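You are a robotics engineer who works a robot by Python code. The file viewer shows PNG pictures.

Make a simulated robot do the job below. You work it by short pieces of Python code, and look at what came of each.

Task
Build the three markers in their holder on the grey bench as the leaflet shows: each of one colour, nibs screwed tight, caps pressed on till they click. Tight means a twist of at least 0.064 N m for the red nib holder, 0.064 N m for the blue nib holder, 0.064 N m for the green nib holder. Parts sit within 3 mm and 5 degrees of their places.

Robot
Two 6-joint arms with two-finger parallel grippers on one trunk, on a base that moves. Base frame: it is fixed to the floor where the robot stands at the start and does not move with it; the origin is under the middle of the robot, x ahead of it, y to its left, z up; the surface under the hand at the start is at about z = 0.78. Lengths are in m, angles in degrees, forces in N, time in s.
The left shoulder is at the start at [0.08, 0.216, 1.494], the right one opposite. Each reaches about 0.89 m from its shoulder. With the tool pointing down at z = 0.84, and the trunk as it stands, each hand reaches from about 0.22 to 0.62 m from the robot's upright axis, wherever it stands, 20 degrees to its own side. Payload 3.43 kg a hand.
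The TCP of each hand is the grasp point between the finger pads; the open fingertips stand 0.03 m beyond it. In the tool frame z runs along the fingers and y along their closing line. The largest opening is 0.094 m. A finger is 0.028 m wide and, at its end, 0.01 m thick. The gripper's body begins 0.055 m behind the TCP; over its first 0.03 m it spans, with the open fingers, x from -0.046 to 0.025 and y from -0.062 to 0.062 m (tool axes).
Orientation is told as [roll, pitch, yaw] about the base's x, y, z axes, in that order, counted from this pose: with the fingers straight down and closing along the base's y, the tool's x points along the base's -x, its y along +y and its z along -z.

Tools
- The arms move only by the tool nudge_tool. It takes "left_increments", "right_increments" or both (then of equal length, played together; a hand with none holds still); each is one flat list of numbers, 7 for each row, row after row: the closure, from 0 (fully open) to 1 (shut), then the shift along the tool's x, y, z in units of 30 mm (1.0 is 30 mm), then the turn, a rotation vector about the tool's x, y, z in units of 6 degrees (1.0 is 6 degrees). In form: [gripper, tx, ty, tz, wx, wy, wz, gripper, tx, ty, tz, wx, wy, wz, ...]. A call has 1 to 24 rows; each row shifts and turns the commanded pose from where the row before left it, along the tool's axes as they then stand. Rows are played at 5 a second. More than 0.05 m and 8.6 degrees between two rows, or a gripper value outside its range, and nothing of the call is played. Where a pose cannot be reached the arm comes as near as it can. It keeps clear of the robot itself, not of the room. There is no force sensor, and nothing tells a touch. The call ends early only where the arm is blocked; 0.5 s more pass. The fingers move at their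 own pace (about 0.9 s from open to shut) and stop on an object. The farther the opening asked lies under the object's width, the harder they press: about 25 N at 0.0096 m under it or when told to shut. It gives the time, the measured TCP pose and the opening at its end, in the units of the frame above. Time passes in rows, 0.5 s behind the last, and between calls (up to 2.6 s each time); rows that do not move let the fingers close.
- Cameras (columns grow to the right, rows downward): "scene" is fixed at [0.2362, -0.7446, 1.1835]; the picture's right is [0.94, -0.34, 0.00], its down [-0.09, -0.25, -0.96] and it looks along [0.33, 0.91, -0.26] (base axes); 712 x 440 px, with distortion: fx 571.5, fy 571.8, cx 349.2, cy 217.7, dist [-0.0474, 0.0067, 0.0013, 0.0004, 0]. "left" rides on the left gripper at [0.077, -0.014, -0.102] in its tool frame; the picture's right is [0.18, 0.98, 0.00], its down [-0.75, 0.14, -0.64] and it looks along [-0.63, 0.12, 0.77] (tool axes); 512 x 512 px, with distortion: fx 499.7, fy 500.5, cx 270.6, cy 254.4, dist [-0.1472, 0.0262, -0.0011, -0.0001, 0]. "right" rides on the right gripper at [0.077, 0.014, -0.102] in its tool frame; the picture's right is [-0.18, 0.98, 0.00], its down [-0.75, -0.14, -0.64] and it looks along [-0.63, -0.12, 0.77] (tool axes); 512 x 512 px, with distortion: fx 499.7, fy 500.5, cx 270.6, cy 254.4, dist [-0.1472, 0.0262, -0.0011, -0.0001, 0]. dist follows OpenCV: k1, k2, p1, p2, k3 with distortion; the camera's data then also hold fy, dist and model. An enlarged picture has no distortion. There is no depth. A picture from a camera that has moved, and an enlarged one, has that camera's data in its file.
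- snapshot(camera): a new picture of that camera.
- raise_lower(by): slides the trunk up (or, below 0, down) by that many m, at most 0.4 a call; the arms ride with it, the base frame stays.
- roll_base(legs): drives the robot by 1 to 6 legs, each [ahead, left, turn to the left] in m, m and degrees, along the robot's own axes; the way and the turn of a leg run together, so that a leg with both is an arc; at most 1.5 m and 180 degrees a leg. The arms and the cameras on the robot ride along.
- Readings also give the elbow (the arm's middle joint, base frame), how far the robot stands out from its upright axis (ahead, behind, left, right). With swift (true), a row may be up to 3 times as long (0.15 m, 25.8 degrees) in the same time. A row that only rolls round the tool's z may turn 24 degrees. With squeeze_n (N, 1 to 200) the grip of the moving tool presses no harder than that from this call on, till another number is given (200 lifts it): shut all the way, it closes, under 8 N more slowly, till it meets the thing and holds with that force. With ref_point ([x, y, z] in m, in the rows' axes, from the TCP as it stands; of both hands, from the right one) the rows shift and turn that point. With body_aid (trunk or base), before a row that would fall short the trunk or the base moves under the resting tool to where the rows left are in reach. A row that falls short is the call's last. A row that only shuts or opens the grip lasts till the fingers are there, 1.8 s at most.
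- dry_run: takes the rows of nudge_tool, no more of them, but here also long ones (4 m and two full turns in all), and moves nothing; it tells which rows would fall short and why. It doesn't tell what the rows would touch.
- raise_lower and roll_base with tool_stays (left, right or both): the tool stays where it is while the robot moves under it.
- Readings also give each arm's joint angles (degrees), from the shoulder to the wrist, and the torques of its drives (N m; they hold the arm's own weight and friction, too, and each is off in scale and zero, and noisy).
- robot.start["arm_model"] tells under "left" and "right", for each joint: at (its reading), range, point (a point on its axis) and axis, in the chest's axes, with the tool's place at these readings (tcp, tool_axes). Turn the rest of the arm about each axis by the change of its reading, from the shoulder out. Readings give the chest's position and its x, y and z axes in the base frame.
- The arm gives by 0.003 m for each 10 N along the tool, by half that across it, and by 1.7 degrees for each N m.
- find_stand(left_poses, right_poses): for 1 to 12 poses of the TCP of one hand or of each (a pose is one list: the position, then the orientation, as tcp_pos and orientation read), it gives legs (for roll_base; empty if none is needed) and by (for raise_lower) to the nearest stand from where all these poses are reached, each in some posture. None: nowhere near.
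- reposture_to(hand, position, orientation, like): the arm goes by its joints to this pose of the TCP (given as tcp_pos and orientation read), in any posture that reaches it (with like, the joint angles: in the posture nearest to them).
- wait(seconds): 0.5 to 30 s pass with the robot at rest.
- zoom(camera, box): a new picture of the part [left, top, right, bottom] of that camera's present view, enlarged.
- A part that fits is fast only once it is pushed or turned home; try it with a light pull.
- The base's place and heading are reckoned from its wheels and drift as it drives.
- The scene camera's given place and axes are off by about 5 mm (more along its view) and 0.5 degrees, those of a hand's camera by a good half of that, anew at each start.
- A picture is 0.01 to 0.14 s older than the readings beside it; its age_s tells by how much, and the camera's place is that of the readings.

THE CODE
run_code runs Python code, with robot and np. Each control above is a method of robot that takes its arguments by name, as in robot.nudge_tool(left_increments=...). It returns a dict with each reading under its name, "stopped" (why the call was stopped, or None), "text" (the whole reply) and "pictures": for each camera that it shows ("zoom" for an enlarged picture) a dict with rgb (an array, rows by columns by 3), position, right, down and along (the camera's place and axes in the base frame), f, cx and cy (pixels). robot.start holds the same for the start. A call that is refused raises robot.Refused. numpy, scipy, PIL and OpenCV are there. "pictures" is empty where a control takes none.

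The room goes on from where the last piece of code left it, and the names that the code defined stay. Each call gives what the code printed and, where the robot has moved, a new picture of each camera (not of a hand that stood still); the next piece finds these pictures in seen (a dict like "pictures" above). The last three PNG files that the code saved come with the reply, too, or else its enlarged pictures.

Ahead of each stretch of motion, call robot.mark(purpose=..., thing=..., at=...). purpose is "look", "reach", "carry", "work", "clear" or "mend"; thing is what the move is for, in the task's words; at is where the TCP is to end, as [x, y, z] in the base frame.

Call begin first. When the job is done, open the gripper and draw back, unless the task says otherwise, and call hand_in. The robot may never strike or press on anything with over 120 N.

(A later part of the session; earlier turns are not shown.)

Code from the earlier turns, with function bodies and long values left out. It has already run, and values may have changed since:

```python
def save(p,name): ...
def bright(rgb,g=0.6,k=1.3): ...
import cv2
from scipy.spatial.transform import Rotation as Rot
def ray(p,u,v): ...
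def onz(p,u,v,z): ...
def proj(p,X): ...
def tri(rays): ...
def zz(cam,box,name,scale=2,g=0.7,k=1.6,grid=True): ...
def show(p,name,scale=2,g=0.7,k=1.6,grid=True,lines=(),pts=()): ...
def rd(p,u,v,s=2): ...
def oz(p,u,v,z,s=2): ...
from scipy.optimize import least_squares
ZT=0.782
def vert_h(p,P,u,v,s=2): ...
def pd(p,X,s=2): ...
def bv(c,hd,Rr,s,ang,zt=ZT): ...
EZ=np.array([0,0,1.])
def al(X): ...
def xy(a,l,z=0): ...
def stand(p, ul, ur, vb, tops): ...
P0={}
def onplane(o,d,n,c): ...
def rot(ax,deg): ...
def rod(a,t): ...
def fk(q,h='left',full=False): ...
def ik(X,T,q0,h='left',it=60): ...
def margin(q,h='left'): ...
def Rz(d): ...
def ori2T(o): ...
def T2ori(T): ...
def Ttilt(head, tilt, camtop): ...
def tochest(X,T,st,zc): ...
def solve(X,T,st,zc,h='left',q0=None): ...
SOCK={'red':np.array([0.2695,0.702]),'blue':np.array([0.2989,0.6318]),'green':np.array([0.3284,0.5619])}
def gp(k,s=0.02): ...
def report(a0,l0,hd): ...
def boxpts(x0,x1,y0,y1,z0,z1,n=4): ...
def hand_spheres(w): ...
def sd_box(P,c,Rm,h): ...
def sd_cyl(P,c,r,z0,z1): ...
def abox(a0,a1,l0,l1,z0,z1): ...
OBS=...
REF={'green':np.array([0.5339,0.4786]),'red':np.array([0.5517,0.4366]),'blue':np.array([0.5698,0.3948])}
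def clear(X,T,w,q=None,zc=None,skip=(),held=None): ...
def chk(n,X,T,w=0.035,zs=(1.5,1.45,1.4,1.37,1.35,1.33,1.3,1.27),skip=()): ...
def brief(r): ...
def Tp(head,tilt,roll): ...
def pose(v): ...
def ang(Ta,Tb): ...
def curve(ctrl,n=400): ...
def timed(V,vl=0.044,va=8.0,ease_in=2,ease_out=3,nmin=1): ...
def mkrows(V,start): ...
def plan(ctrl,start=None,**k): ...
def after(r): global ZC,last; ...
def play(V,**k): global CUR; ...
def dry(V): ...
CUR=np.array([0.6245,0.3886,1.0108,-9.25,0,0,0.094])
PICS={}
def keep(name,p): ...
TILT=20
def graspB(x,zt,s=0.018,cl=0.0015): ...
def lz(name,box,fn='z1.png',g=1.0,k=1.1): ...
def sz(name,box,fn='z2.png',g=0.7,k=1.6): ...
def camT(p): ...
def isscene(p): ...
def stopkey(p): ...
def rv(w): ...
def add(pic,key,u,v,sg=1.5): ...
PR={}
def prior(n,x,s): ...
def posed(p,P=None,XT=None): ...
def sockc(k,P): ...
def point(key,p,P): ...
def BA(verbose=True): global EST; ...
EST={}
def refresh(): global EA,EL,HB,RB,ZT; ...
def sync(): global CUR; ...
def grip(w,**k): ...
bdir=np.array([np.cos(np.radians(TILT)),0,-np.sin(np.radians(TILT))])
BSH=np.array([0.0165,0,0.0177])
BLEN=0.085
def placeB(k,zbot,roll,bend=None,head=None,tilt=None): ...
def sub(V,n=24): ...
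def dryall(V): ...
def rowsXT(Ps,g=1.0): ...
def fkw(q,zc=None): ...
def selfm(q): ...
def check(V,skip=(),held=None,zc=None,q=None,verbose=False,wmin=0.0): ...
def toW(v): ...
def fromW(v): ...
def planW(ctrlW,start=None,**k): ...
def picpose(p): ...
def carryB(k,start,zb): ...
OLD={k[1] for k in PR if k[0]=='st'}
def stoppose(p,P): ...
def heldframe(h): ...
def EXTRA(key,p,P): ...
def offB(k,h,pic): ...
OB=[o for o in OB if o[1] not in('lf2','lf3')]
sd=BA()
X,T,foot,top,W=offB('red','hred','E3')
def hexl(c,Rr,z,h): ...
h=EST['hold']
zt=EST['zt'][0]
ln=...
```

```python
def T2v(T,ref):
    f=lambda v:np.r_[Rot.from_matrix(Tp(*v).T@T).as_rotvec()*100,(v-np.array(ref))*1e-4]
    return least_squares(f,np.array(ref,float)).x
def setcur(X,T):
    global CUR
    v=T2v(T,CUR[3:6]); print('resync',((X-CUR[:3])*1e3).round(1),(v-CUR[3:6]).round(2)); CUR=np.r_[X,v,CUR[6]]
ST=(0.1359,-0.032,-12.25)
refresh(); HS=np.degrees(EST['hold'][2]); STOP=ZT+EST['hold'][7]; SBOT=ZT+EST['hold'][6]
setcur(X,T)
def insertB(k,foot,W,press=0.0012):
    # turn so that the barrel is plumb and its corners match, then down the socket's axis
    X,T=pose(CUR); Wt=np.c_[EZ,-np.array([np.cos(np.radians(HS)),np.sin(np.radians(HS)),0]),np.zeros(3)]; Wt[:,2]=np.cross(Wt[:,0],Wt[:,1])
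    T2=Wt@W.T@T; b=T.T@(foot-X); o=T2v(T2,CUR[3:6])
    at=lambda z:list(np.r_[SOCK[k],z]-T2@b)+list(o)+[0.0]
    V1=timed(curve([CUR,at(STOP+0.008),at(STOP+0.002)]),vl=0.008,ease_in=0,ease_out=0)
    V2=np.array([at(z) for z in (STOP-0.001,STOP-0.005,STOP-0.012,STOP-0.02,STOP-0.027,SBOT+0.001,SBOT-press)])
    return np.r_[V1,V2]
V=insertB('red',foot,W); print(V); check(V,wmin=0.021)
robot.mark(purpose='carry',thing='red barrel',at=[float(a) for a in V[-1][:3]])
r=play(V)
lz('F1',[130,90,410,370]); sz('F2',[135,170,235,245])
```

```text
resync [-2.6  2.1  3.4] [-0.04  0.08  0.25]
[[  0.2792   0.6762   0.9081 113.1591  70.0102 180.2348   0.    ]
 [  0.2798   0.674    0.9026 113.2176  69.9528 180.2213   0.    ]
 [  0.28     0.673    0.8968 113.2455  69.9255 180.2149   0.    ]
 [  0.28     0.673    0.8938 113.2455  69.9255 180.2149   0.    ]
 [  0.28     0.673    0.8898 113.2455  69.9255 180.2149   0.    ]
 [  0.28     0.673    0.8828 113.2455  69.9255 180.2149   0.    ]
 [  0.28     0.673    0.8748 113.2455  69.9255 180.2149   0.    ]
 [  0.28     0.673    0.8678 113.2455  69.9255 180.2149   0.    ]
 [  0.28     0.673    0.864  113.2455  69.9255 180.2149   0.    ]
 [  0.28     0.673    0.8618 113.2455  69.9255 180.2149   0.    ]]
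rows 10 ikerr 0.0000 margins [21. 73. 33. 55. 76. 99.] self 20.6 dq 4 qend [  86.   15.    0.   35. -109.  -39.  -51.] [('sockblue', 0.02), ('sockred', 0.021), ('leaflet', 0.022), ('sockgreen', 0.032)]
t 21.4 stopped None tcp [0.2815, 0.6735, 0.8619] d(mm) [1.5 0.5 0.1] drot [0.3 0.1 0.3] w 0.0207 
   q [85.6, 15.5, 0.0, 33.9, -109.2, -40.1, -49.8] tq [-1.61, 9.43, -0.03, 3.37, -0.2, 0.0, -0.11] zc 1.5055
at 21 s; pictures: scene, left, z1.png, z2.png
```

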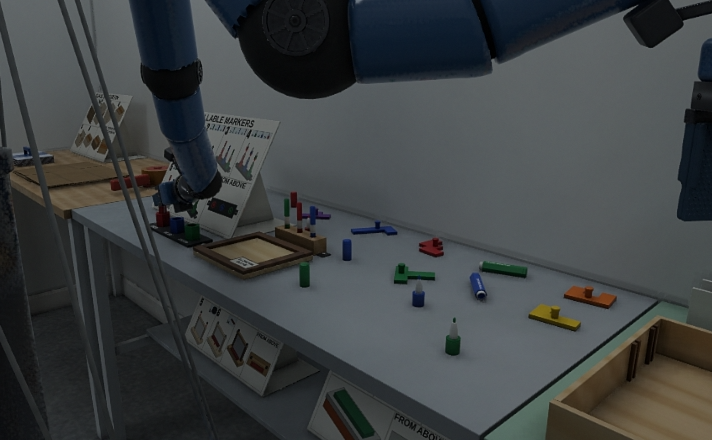

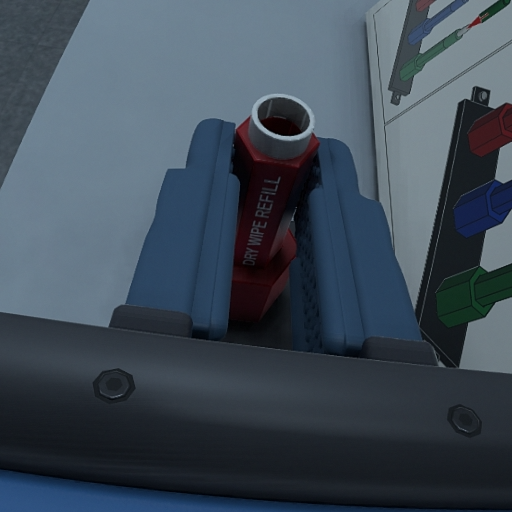

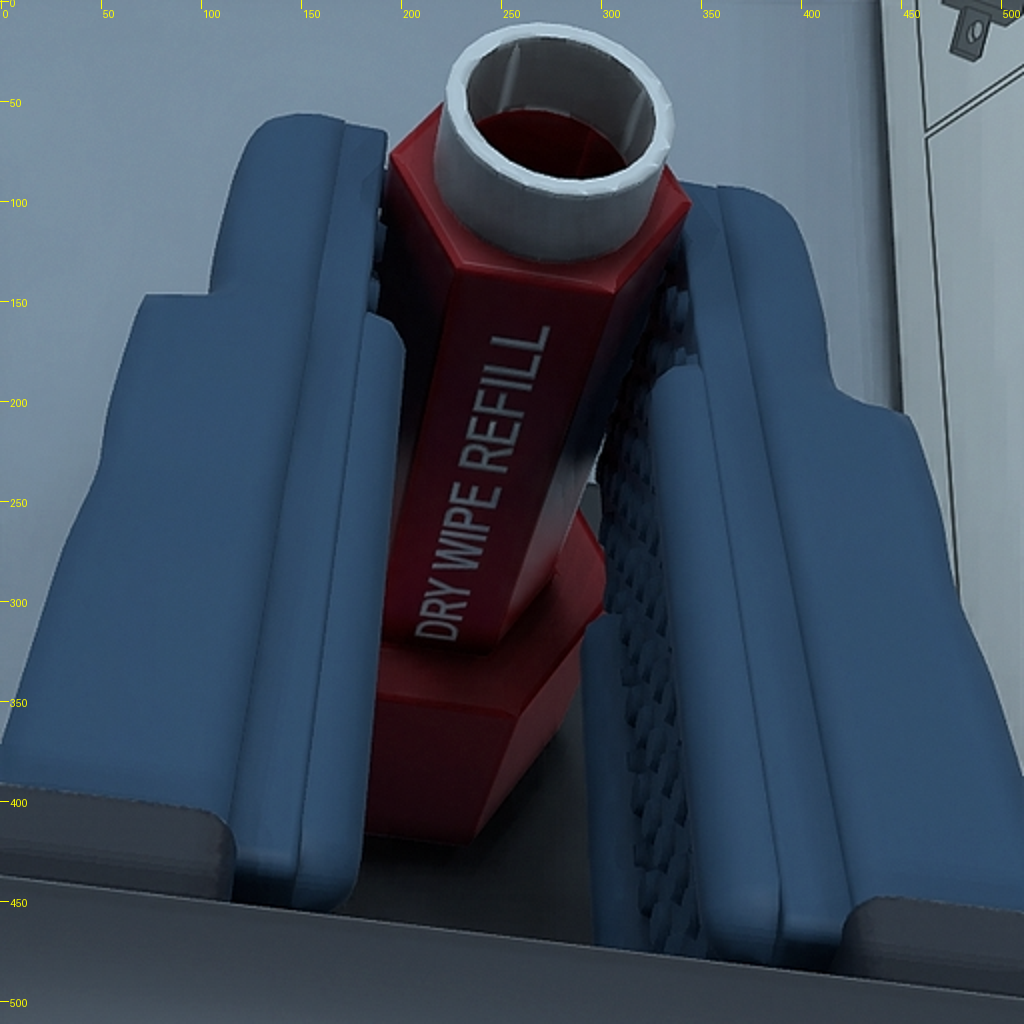

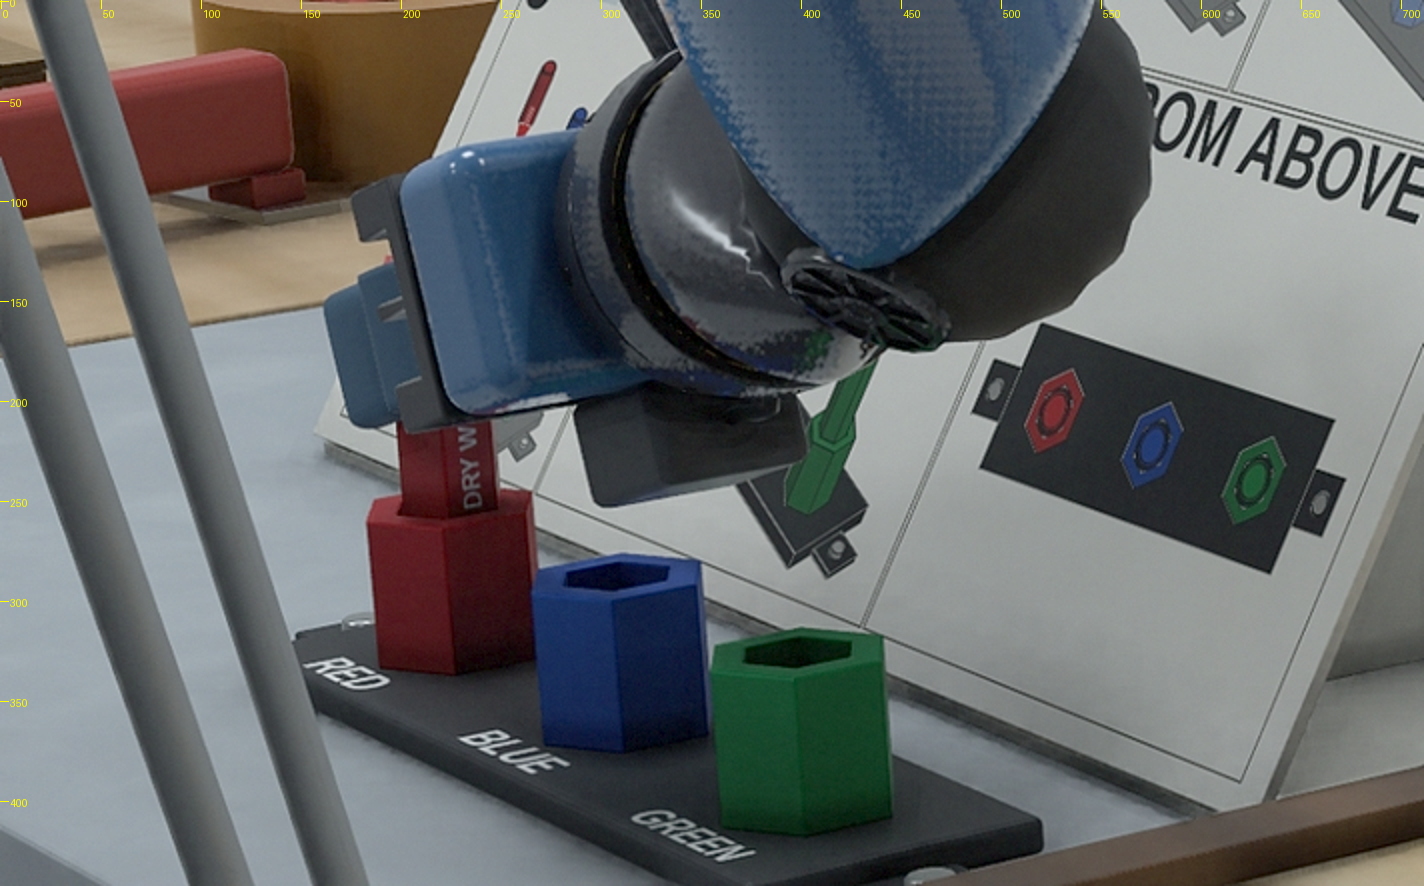

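```python
def dz(*ds,w=None):
    V=[]; v=CUR.copy()
    for d in ds:
        v=v.copy(); v[2]+=d
        if w is not None: v[6]=w
        V.append(v)
    return np.array(V)
def shift(a,b,box,s=2):
    # sub-pixel shift of a patch (display coords box) from picture a to picture b, in display px
    x0,y0,x1,y1=[int(c/s) for c in box]; A=cv2.cvtColor(np.asarray(PICS[a]['rgb']).astype(np.uint8),cv2.COLOR_RGB2GRAY).astype(np.float32); B=cv2.cvtColor(np.asarray(PICS[b]['rgb']).astype(np.uint8),cv2.COLOR_RGB2GRAY).astype(np.float32)
    m=cv2.matchTemplate(B,A[y0:y1,x0:x1],cv2.TM_CCOEFF_NORMED); _,sc,_,(x,y)=cv2.minMaxLoc(m)
    fx=0.5*(m[y,x-1]-m[y,x+1])/(m[y,x-1]-2*m[y,x]+m[y,x+1]); fy=0.5*(m[y-1,x]-m[y+1,x])/(m[y-1,x]-2*m[y,x]+m[y+1,x])
    return np.array([(x+fx-x0)*s,(y+fy-y0)*s,sc]).round(2)
robot.mark(purpose='work',thing='red barrel',at=[float(a) for a in CUR[:3]-[0,0,0.0025]])
r=play(dz(-0.0025))
lz('F3',[130,90,410,370]); sz('F4',[135,170,235,245])
print('barrel print',shift('F2','F4',[455,430,490,510]),'finger',shift('F2','F4',[315,260,400,430]),'px/mm',PICS['F4']['f']*2/1.45/1000)
print('in grip',shift('F1','F3',[440,20,680,300]))
```

```text
t 21.9 stopped None tcp [0.2816, 0.6732, 0.8618] d(mm) [1.6 0.2 2.5] drot [0.5 0.2 0.4] w 0.0207 
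   q [85.6, 16.1, 0.0, 32.5, -110.3, -40.5, -48.5] tq [-1.22, 8.8, -0.01, 1.88, -0.01, 0.36, -0.1] zc 1.5057
barrel print [0.3  0.36 0.97] finger [0.36 0.2  0.99] px/mm 4.623310344827586
in grip [-0.02  0.01  1.  ]
at 22 s; pictures: scene, z1.png, z2.png
```

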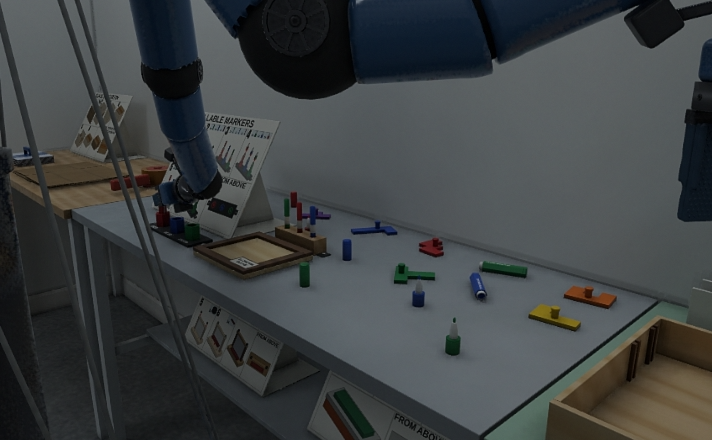

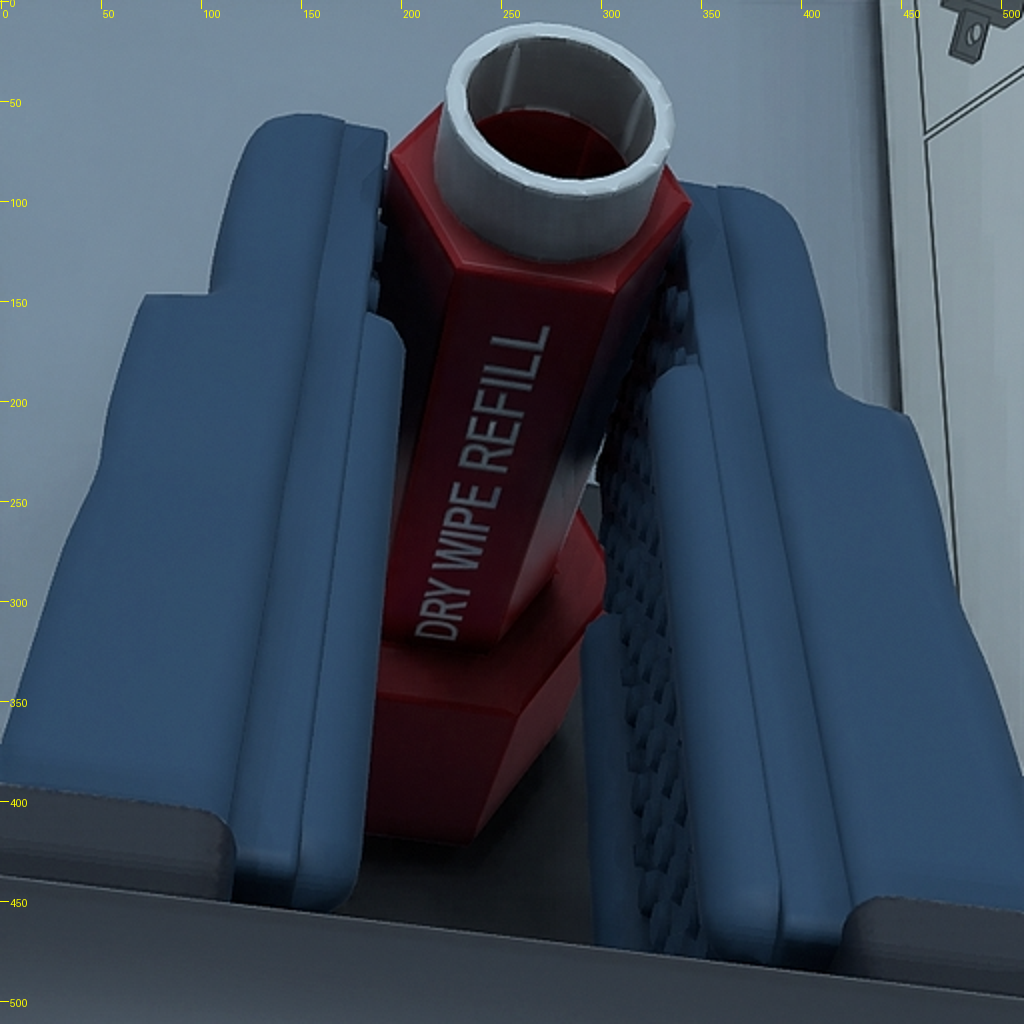

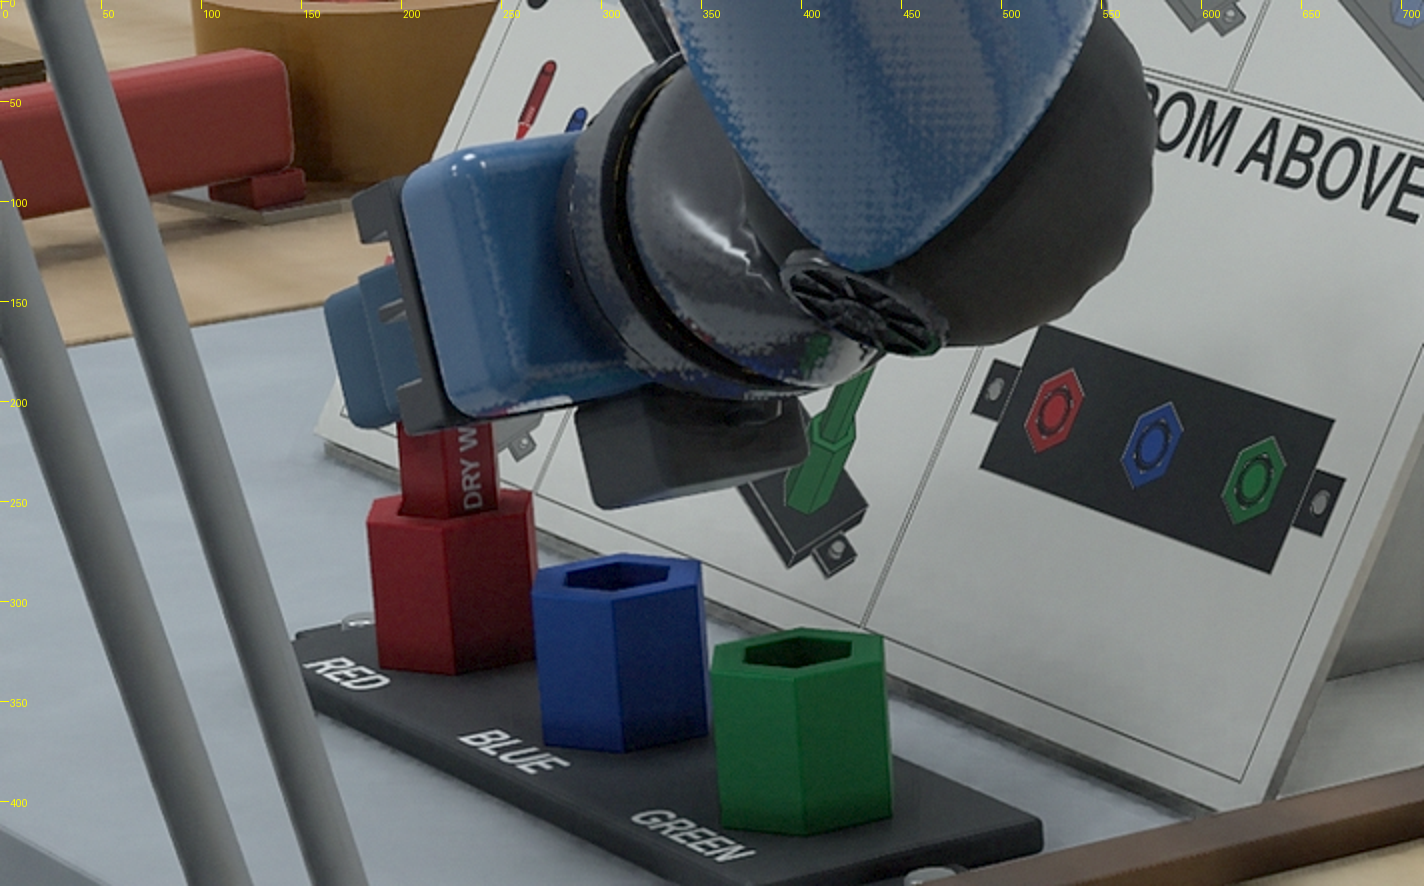

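```python
robot.mark(purpose='work',thing='red barrel',at=[float(a) for a in CUR[:3]+[0,0,0.005]])
r=play(dz(0.005))
sz('F6',[135,170,235,245])
print('barrel print',shift('F2','F6',[455,440,490,510]),'finger',shift('F2','F6',[315,260,400,430]))
```

```text
t 22.3 stopped None tcp [0.2814, 0.6739, 0.8621] d(mm) [ 1.4  0.9 -2.2] drot [0.  0.1 0.4] w 0.0207 
   q [85.6, 14.6, 0.0, 36.0, -107.4, -39.6, -52.0] tq [-0.78, 11.84, 0.11, 4.96, -0.77, -0.46, -0.07] zc 1.505
barrel print [-0.61 -0.6   0.92] finger [-0.58 -0.52  0.98]
at 22 s; pictures: scene, z2.png
```

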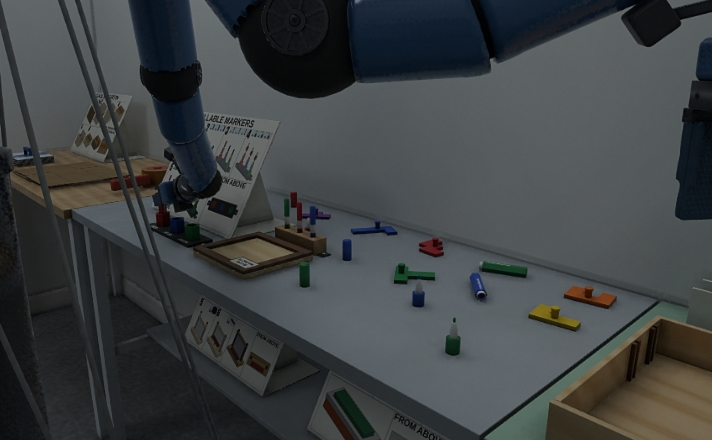

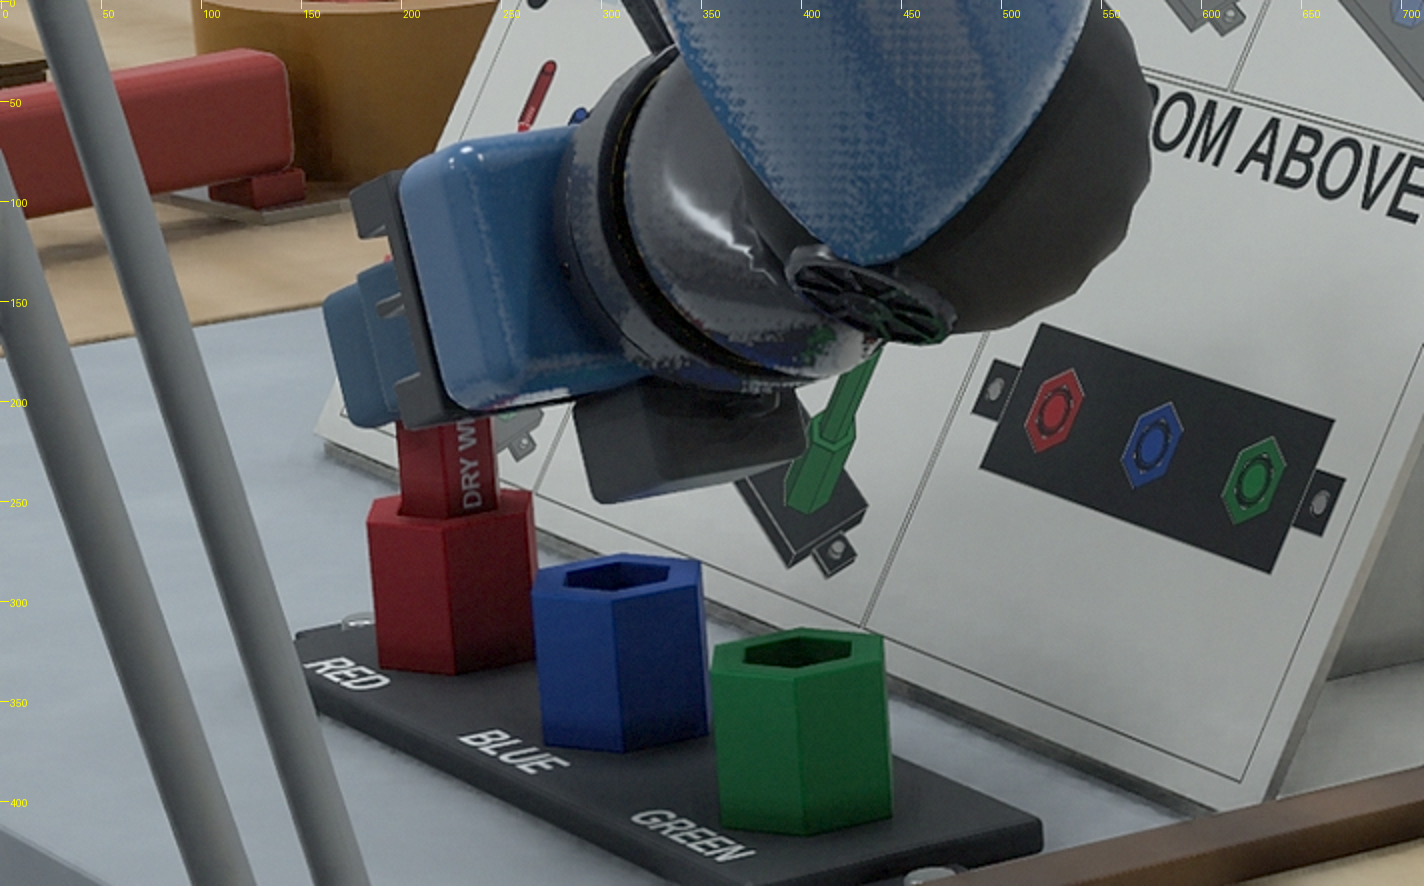

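```python
r=play(dz(0.004))
sz('F7',[135,170,235,245])
print('barrel print',shift('F2','F7',[455,440,490,510]),'finger',shift('F2','F7',[315,260,400,430]))
```

```text
t 22.8 stopped None tcp [0.2823, 0.6731, 0.8673] d(mm) [ 2.3  0.1 -1. ] drot [0.  0.1 0.3] w 0.0207 
   q [85.7, 13.6, 0.0, 38.5, -105.9, -39.1, -54.1] tq [-0.4, 11.74, 0.22, 5.12, -0.85, -0.74, -0.08] zc 1.5042
barrel print [ -1.79 -19.79   0.91] finger [ -2.16 -20.37   0.97]
at 23 s; pictures: scene, left, z2.png
```

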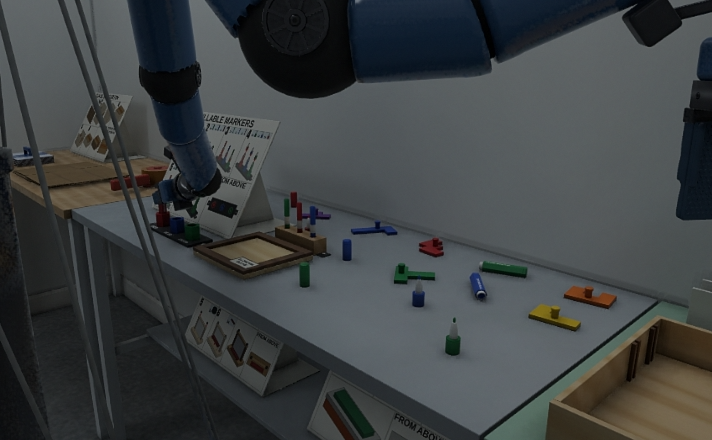

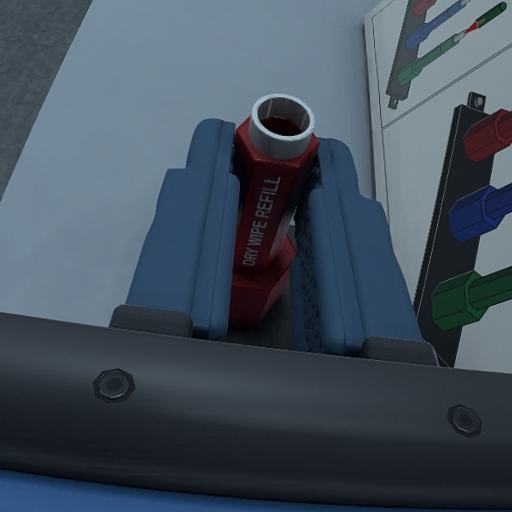

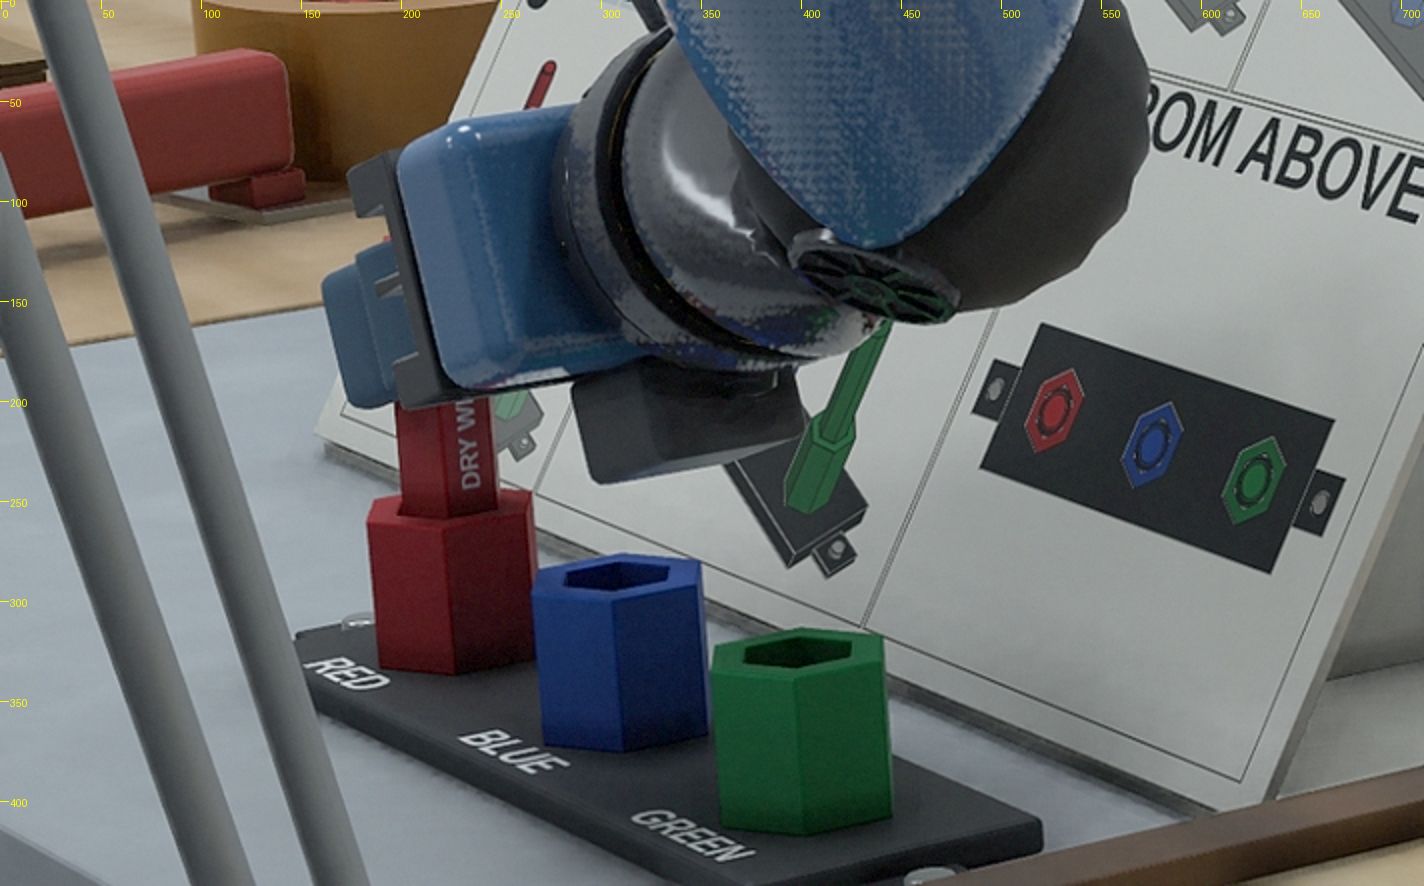

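```python
s=shift('E2','F2',[424,190,456,272]); print(s)
p=posed(PICS['E2']); Xh=EXTRA(('held','hred',0.6,90),PICS['E3'],EST); u0=pd(p,Xh)[0]
for d in (0.048,0.049,0.050,0.051): print(d,pd(p,Xh+[0.0015,-0.0061,-d])[0]-u0)
# chamfer length from the green barrel's picture
x=EST['bargreen']; p=posed(PICS['Zb3'])
for L in (0.0845,0.085,0.0855): print(L,[pd(p,bv(x[:2],x[2],0.0109-(L-EST['bR'][1])/0.866,-L,a,EST['zt'][0]+(L-EST['bR'][1])))[0].round(0) for a in (120,60,0,300)])
```

```text
[ 32.48 241.89   0.81]
0.048 [ 28.1902 229.8805]
0.049 [ 28.5906 234.5082]
0.05 [ 28.9908 239.1341]
0.051 [ 29.3909 243.7583]
0.0845 [array([1267.,  439.]), array([1249.,  476.]), array([1231.,  589.]), array([1232.,  664.])]
0.085 [array([1272.,  447.]), array([1255.,  481.]), array([1239.,  588.]), array([1239.,  658.])]
0.0855 [array([1278.,  455.]), array([1262.,  487.]), array([1246.,  586.]), array([1247.,  652.])]
at 23 s; pictures: none, as the robot has not moved
```

```python
def upd_obs():
    for k in SOCK: OBS['sock'+k]=('c',SOCK[k],0.0187,0.77,STOP)
    for k in REF:
        if 'ref'+k in OBS: OBS['ref'+k]=('c',REF[k],0.006,0.77,ZT+0.103)
    for k in P0:
        if k in OBS: OBS[k]=('c',P0[k],0.0105,0.77,ZT+(0.055 if 'nib' in k else 0.045))
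    OBS['table']=abox(0.41,0.96,-0.48,0.9,0.74,ZT)
upd_obs()
robot.mark(purpose='carry',thing='red barrel',at=[float(a) for a in CUR[:3]-[0,0,0.0055]])
V=np.r_[dz(-0.0055)]; v=V[-1].copy(); v[6]=0.04; V=np.r_[V,[v]]
r=play(V)
OBS['mred']=('c',SOCK['red'],0.011,0.77,SBOT+0.092)
def backB(k,DZ,w=0.042):
    G,hd,Tk=graspB(EST['bar'+k],ZT); H=G-Tk[:,2]*0.04+[0,0,0.005+DZ]
    W0=toW(CUR); T=pose(CUR)[1]
    c=[list(W0[:3]-T[:,2]*0.045+[0,0,0.015])+list(CUR[3:6])+[w],list(xy(0.575,0.14,1.10))+[105,38,140,w],list(xy(0.62,-0.08,1.13))+[hd+10,20,50,w],toW(list(H)+[hd,TILT,0,w])]
    return planW(c,va=8.4,vl=0.048),G
DZ=0.075
V,G=backB('blue',DZ); check(V,verbose=False); dryall(V)
sz('G0',[135,170,235,245])
```

```text
t 23.7 stopped None tcp [0.2826, 0.6738, 0.8639] d(mm) [2.6 0.8 1.1] drot [0.1 0.1 0.3] w 0.0396 
   q [85.6, 14.9, 0.0, 35.2, -108.2, -39.7, -51.1] tq [-0.35, 11.45, 0.26, 4.76, -0.66, -0.76, -0.18] zc 1.5042
rows 22 ikerr 0.0000 margins [22. 55. 44. 63. 25. 83.] self 2.6 dq 17 qend [ -9.  29.   0.  54. -20. -82.  89.] [('mred', 0.009), ('leafback', 0.02), ('leaflet', 0.024), ('sockred', 0.029)]
   DRY: every row is in reach
at 24 s; pictures: scene, left, z2.png
```

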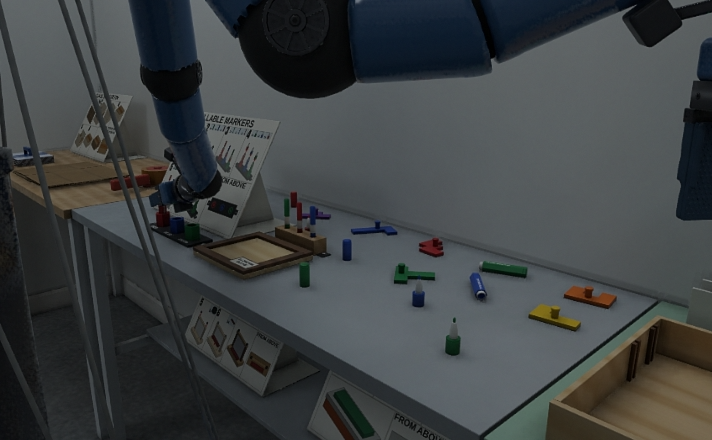

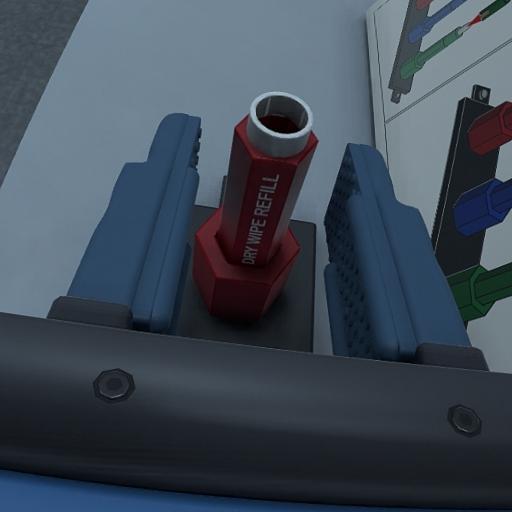

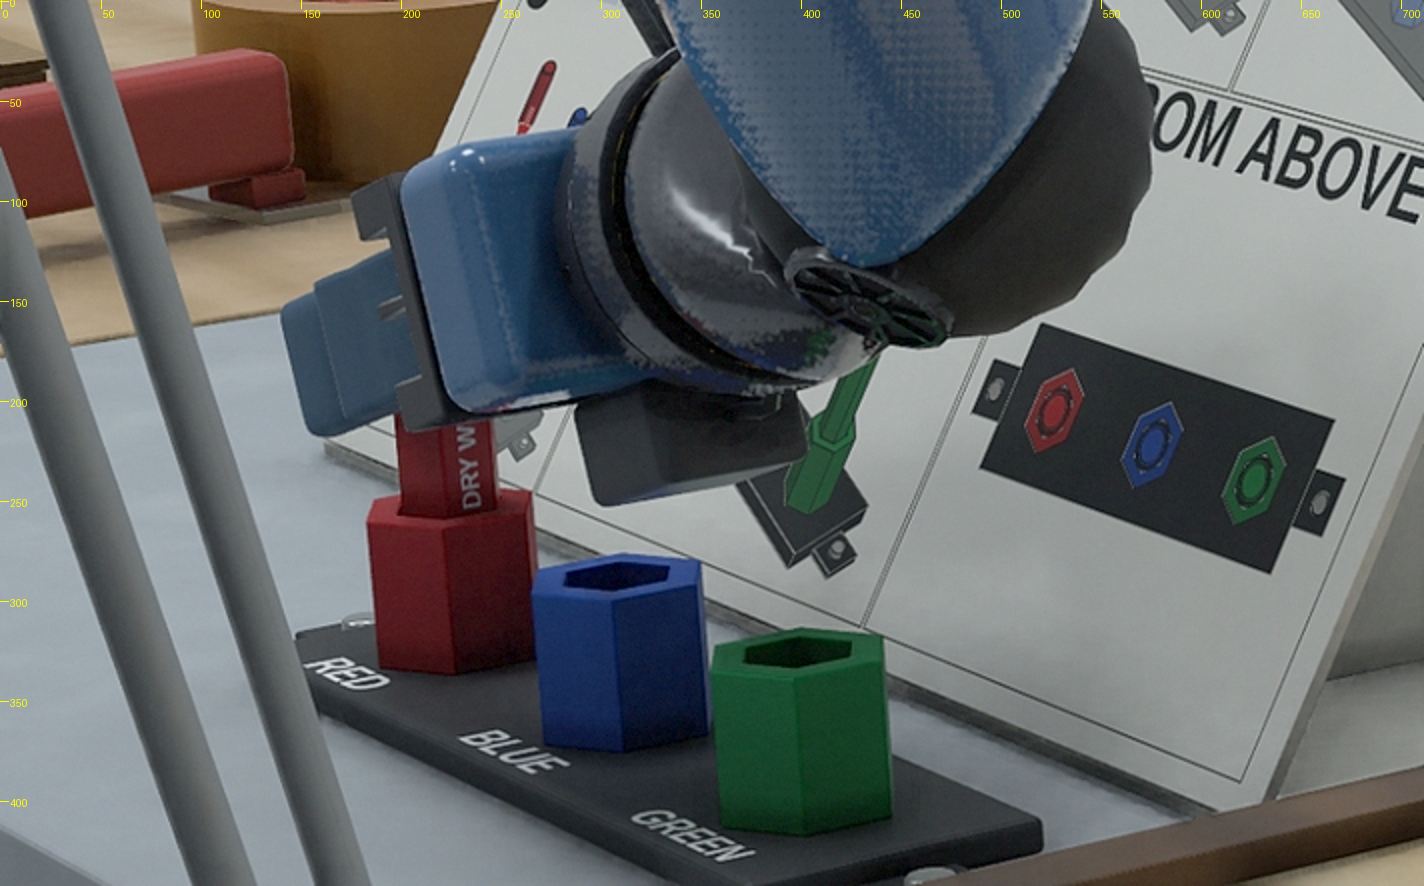

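```python
lz('G1',[140,80,400,340],'z1.png',g=0.7,k=1.4)
robot.mark(purpose='clear',thing='red barrel',at=[float(a) for a in V[3][:3]])
robot.mark(purpose='reach',thing='blue barrel',at=[float(a) for a in G])
r=play(V)
lz('H0',[150,0,400,250],'z2.png')
r=robot.raise_lower(by=-DZ); CUR[2]-=DZ; after(r)
lz('H1',[150,30,390,270],'z3.png')
```

```text
t 28.5 stopped None tcp [0.7737, 0.0441, 0.9339] d(mm) [2.5 2.1 1. ] drot [ 0.3 -0.   0. ] w 0.0418 
   q [-8.4, 29.4, 0.0, 52.3, -20.6, -80.7, 89.0] tq [0.06, 16.66, 0.31, 5.6, -0.44, -0.2, -0.11] zc 1.5042
t 30.0 stopped None tcp [0.775, 0.0448, 0.8572] d(mm) [ 3.8  2.8 -0.7] drot [ 0.3 -0.1  0.4] w 0.0418 
   q [-8.4, 29.7, 0.0, 51.2, -20.6, -80.2, 89.7] tq [-0.9, 17.33, 0.21, 5.6, -0.52, 0.02, -0.07] zc 1.4315
at 30 s; pictures: scene, right, left, z1.png, z2.png, z3.png
```

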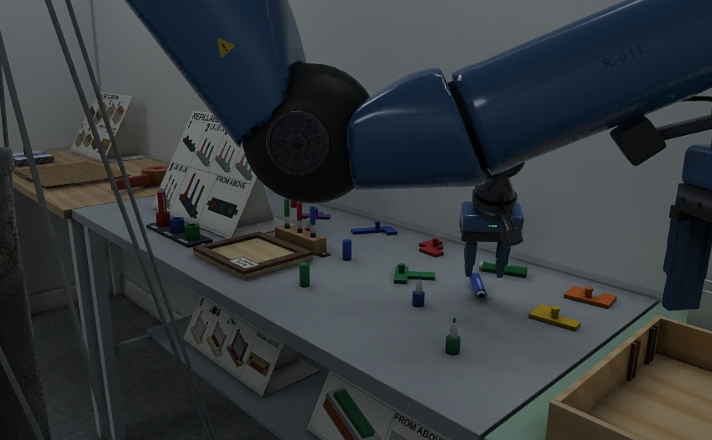

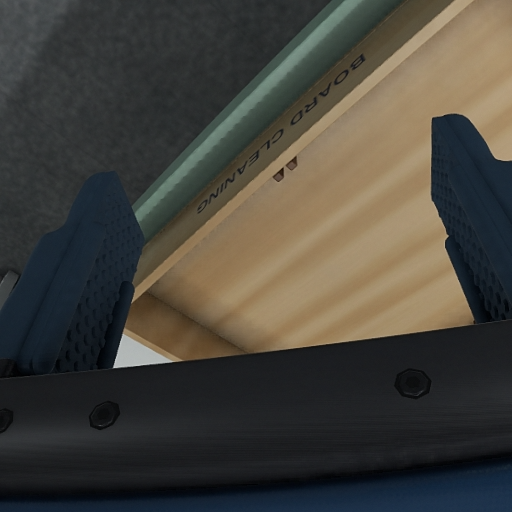

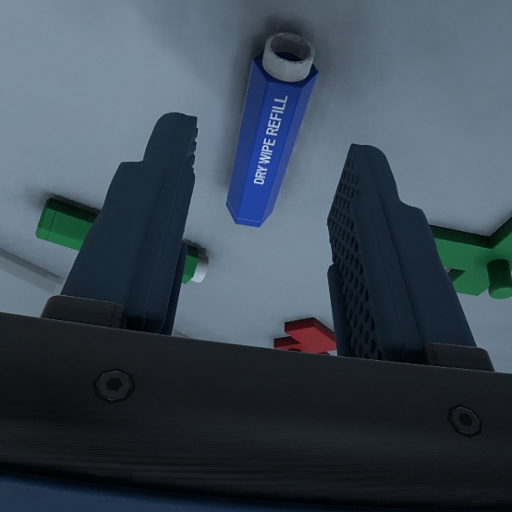

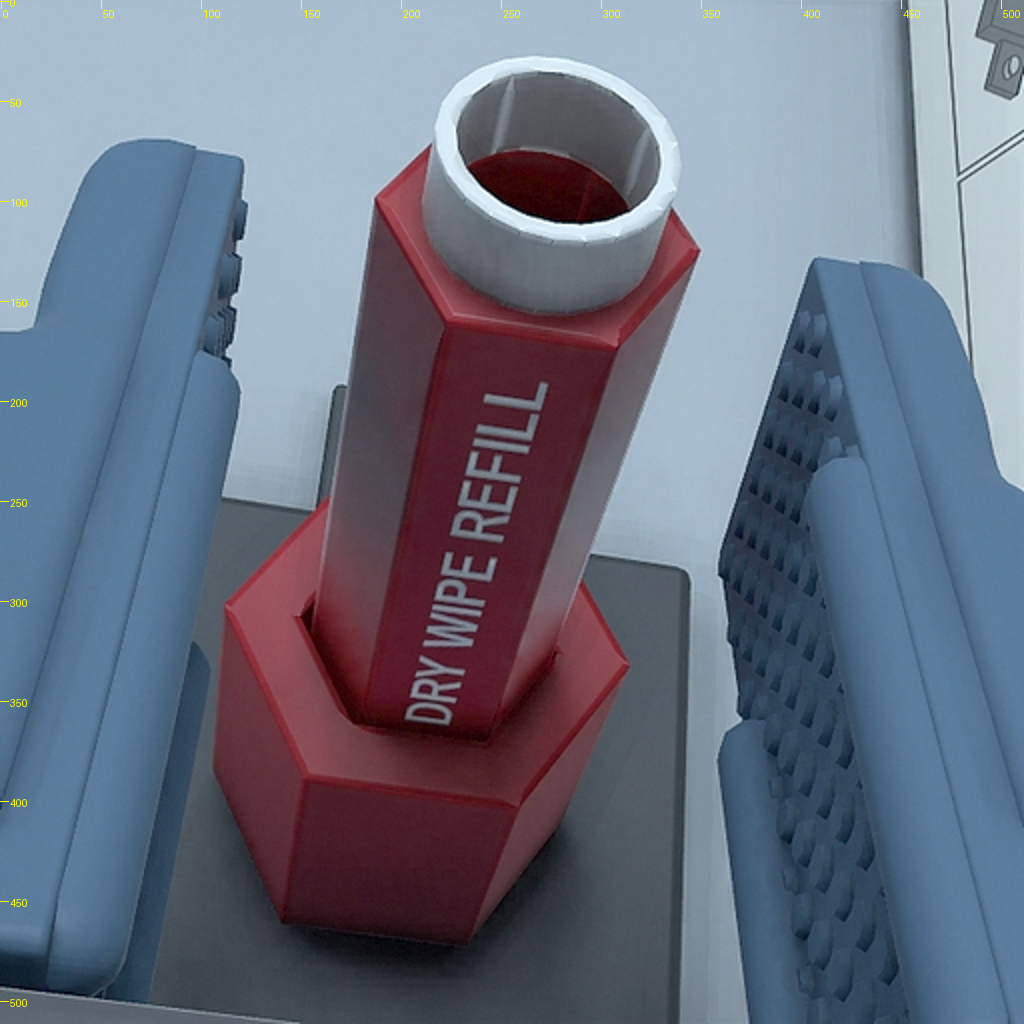

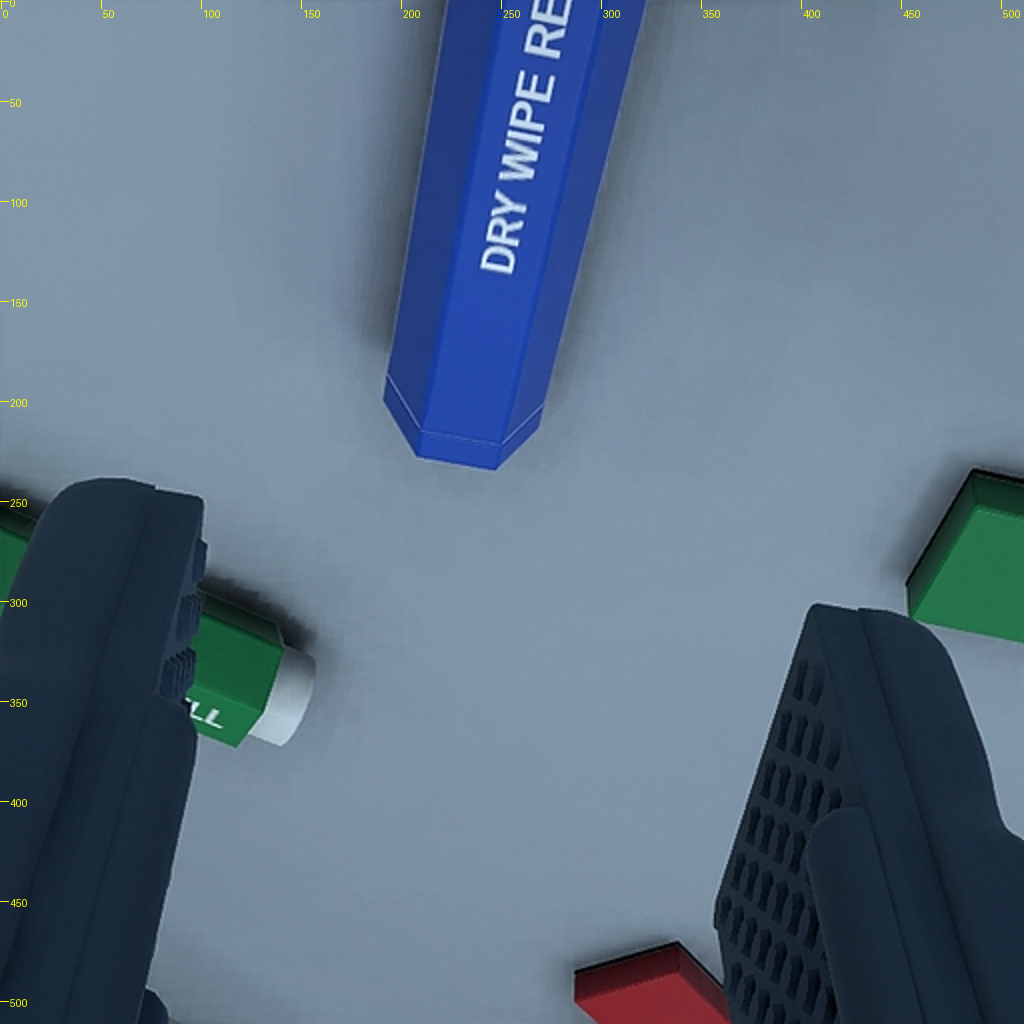

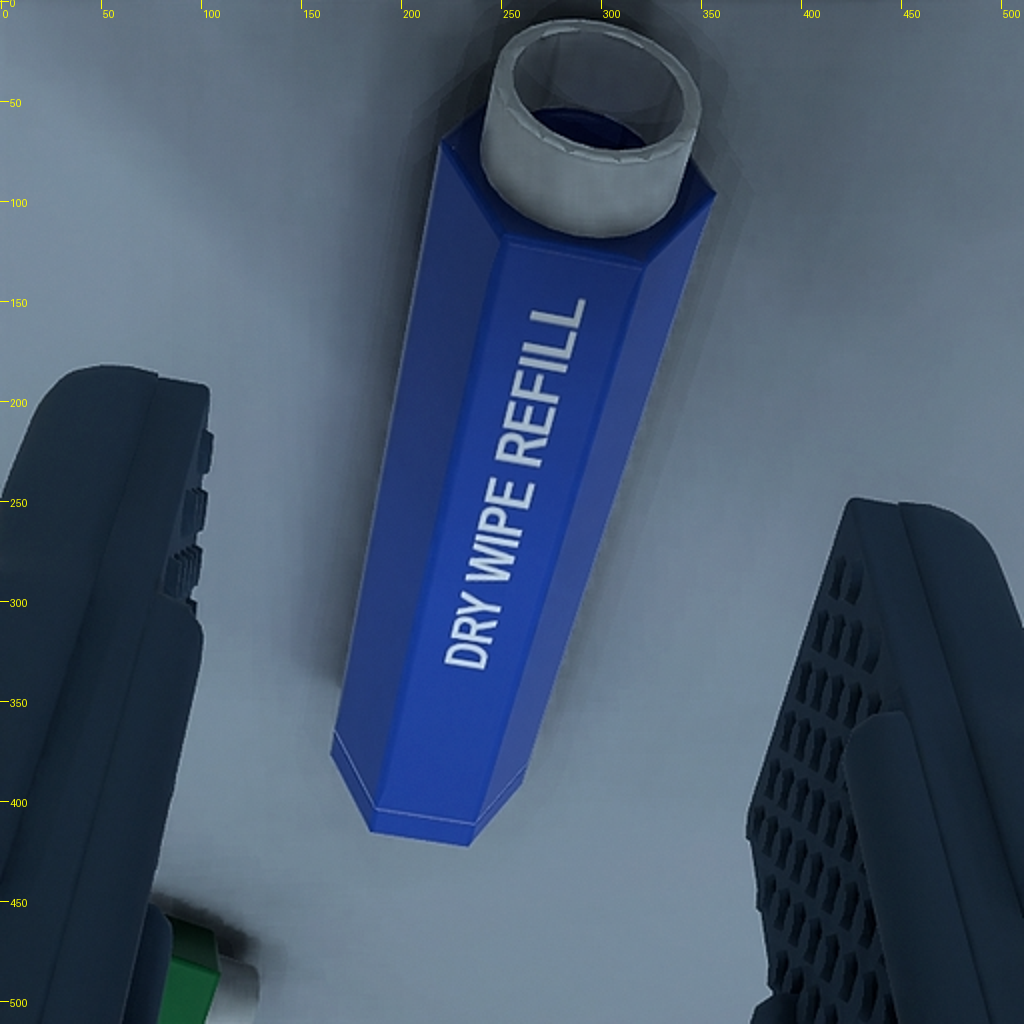

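```python
import time
for t,i,u,v in [('o',0,225,606),('o',1,305,776),('o',2,517,805),('o',3,629,664),('b',0,214,768),('b',1,282,923),('b',2,468,945)]: add('G1',('sock','red',t,i),u,v,2)
for e,a,u,v in [(1,0,383,399),(1,60,416,457),(1,120,496,470),(1,180,540,428)]: add('H0',('bar','blue',e,a),u,v)
for e,a,u,v in [(0,0,283,649),(0,60,264,712),(0,120,237,747)]: add('H0',('bar','green',e,a),u,v,2)
add('H0','T_gE',973,468,2)
for e,a,u,v in [(0,0,440,143),(0,60,503,234),(0,120,645,259),(0,180,717,194),(1,0,331,753),(1,60,371,832),(1,120,468,846),(1,180,523,783)]: add('H1',('bar','blue',e,a),u,v)
t0=time.time(); sd=BA(); print(time.time()-t0,'base1',EST['base1'])
for k in EST:
    if k[0]=='st': print(np.array(k[1]),(EST[k][:3]*1e3).round(1),np.degrees(EST[k][3:]).round(2))
refresh(); setcur(*stoppose(PICS['H1'],EST))
G,hd,Tk=graspB(EST['barblue'],ZT,cl=0.0012); print(G,hd)
V=plan([list(G-Tk[:,2]*0.022)+[hd,TILT,0,0.042],list(G)+[hd,TILT,0,0.042]],vl=0.022,ease_in=1,ease_out=2); check(V)
```

```text
res A1 rms 0.9 ('fin', -1, 1) [ 0.7 -2.7]
  res L3 rms 0.8 yAt [-0.4  2.2]
  res Zh rms 0.6 ('sock', 'red', 'b', 1) [2.2 0.2]
  res H1 rms 1.1 ('bar', 'blue', 0, 0) [ 1.1 -2.9]
sc [7.2 4.  0.7] [-0.17 -0.12  0.24] sd [2.2 1.5 1.3] [0.05 0.05 0.08]
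he [-3.5  1.3  4.8] [-0.1   0.12  0.13] sd [0.3 0.2 0.5] [0.08 0.09 0.07]
zt [0.781] sd [0.0006]
bR [0.0109 0.0831] sd [0.     0.0002]
fin [0.0136 0.0007 0.0296] sd [0.0001 0.0001 0.0004]
hold [0.3007 0.6266 0.4052 0.0748 0.0183 0.0116 0.0068 0.0385] sd [0.0007 0.0008 0.0016 0.0002 0.0001 0.0001 0.0003 0.0003]
9.249252080917358 base1 [-0.0003  0.0001  0.0026]
[ 0.6751 -0.0896  0.8657] [-0.1  1.1  1.1] [-0.01 -0.07 -0.04]
[ 0.676  -0.0878  0.9914] [ 0.1 -0.8  0.4] [ 0.03 -0.01 -0.04]
[0.6245 0.3888 1.0115] [-0.  0.  0.] [ 0. -0. -0.]
[0.4149 0.4389 1.0108] [-0.7 -0.5  0.3] [-0.01  0.1   0.07]
[ 0.6915 -0.0749  0.8147] [ 0.  -0.2 -0.3] [0.01 0.02 0.08]
[0.2787 0.6788 0.9146] [ 0.5  0.8 -1.2] [-0.01 -0.02 -0.07]
[0.2826 0.6738 0.8639] [-0.8 -0.6 -0.8] [-0.02  0.04  0.01]
[0.7737 0.0441 0.9339] [ 0.8  0.1 -0.3] [ 0.01 -0.04 -0.  ]
[0.775  0.0448 0.8572] [-0.7 -0.4  0.8] [0.01 0.02 0.02]
resync [3.1 2.3 0.1] [0.48 0.3  0.07]
[0.7772 0.0564 0.8152] 65.18498415899097
rows 4 ikerr 0.0000 margins [ 99.  91.  35. 143.  36.  80.] self 75.9 dq 5 qend [ -7.  33.   0.  37. -21. -70.  92.] [('table', 0.001), ('nibB', 0.043), ('yellow', 0.061), ('greenmag', 0.067)]
at 30 s; pictures: none, as the robot has not moved
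```

```python
robot.mark(purpose='reach',thing='blue barrel',at=[float(a) for a in G])
v=V[-1].copy(); v2=v.copy(); v2[6]=0
r=play(np.r_[V,[v],[v2]],squeeze_n=25)
lz('I1',[130,90,410,370]); sz('I2',[450,255,515,310])
```

```text
t 32.1 stopped None tcp [0.7783, 0.0563, 0.8138] d(mm) [ 1.1 -0.1 -1.4] drot [-0.  -0.1 -0.2] w 0.0211 
   q [-6.9, 33.8, 0.0, 36.1, -21.3, -69.1, 91.8] tq [-1.1, 16.23, 0.1, 5.14, -0.42, -0.09, -0.03] zc 1.4314
at 32 s; pictures: scene, left, z1.png, z2.png
```

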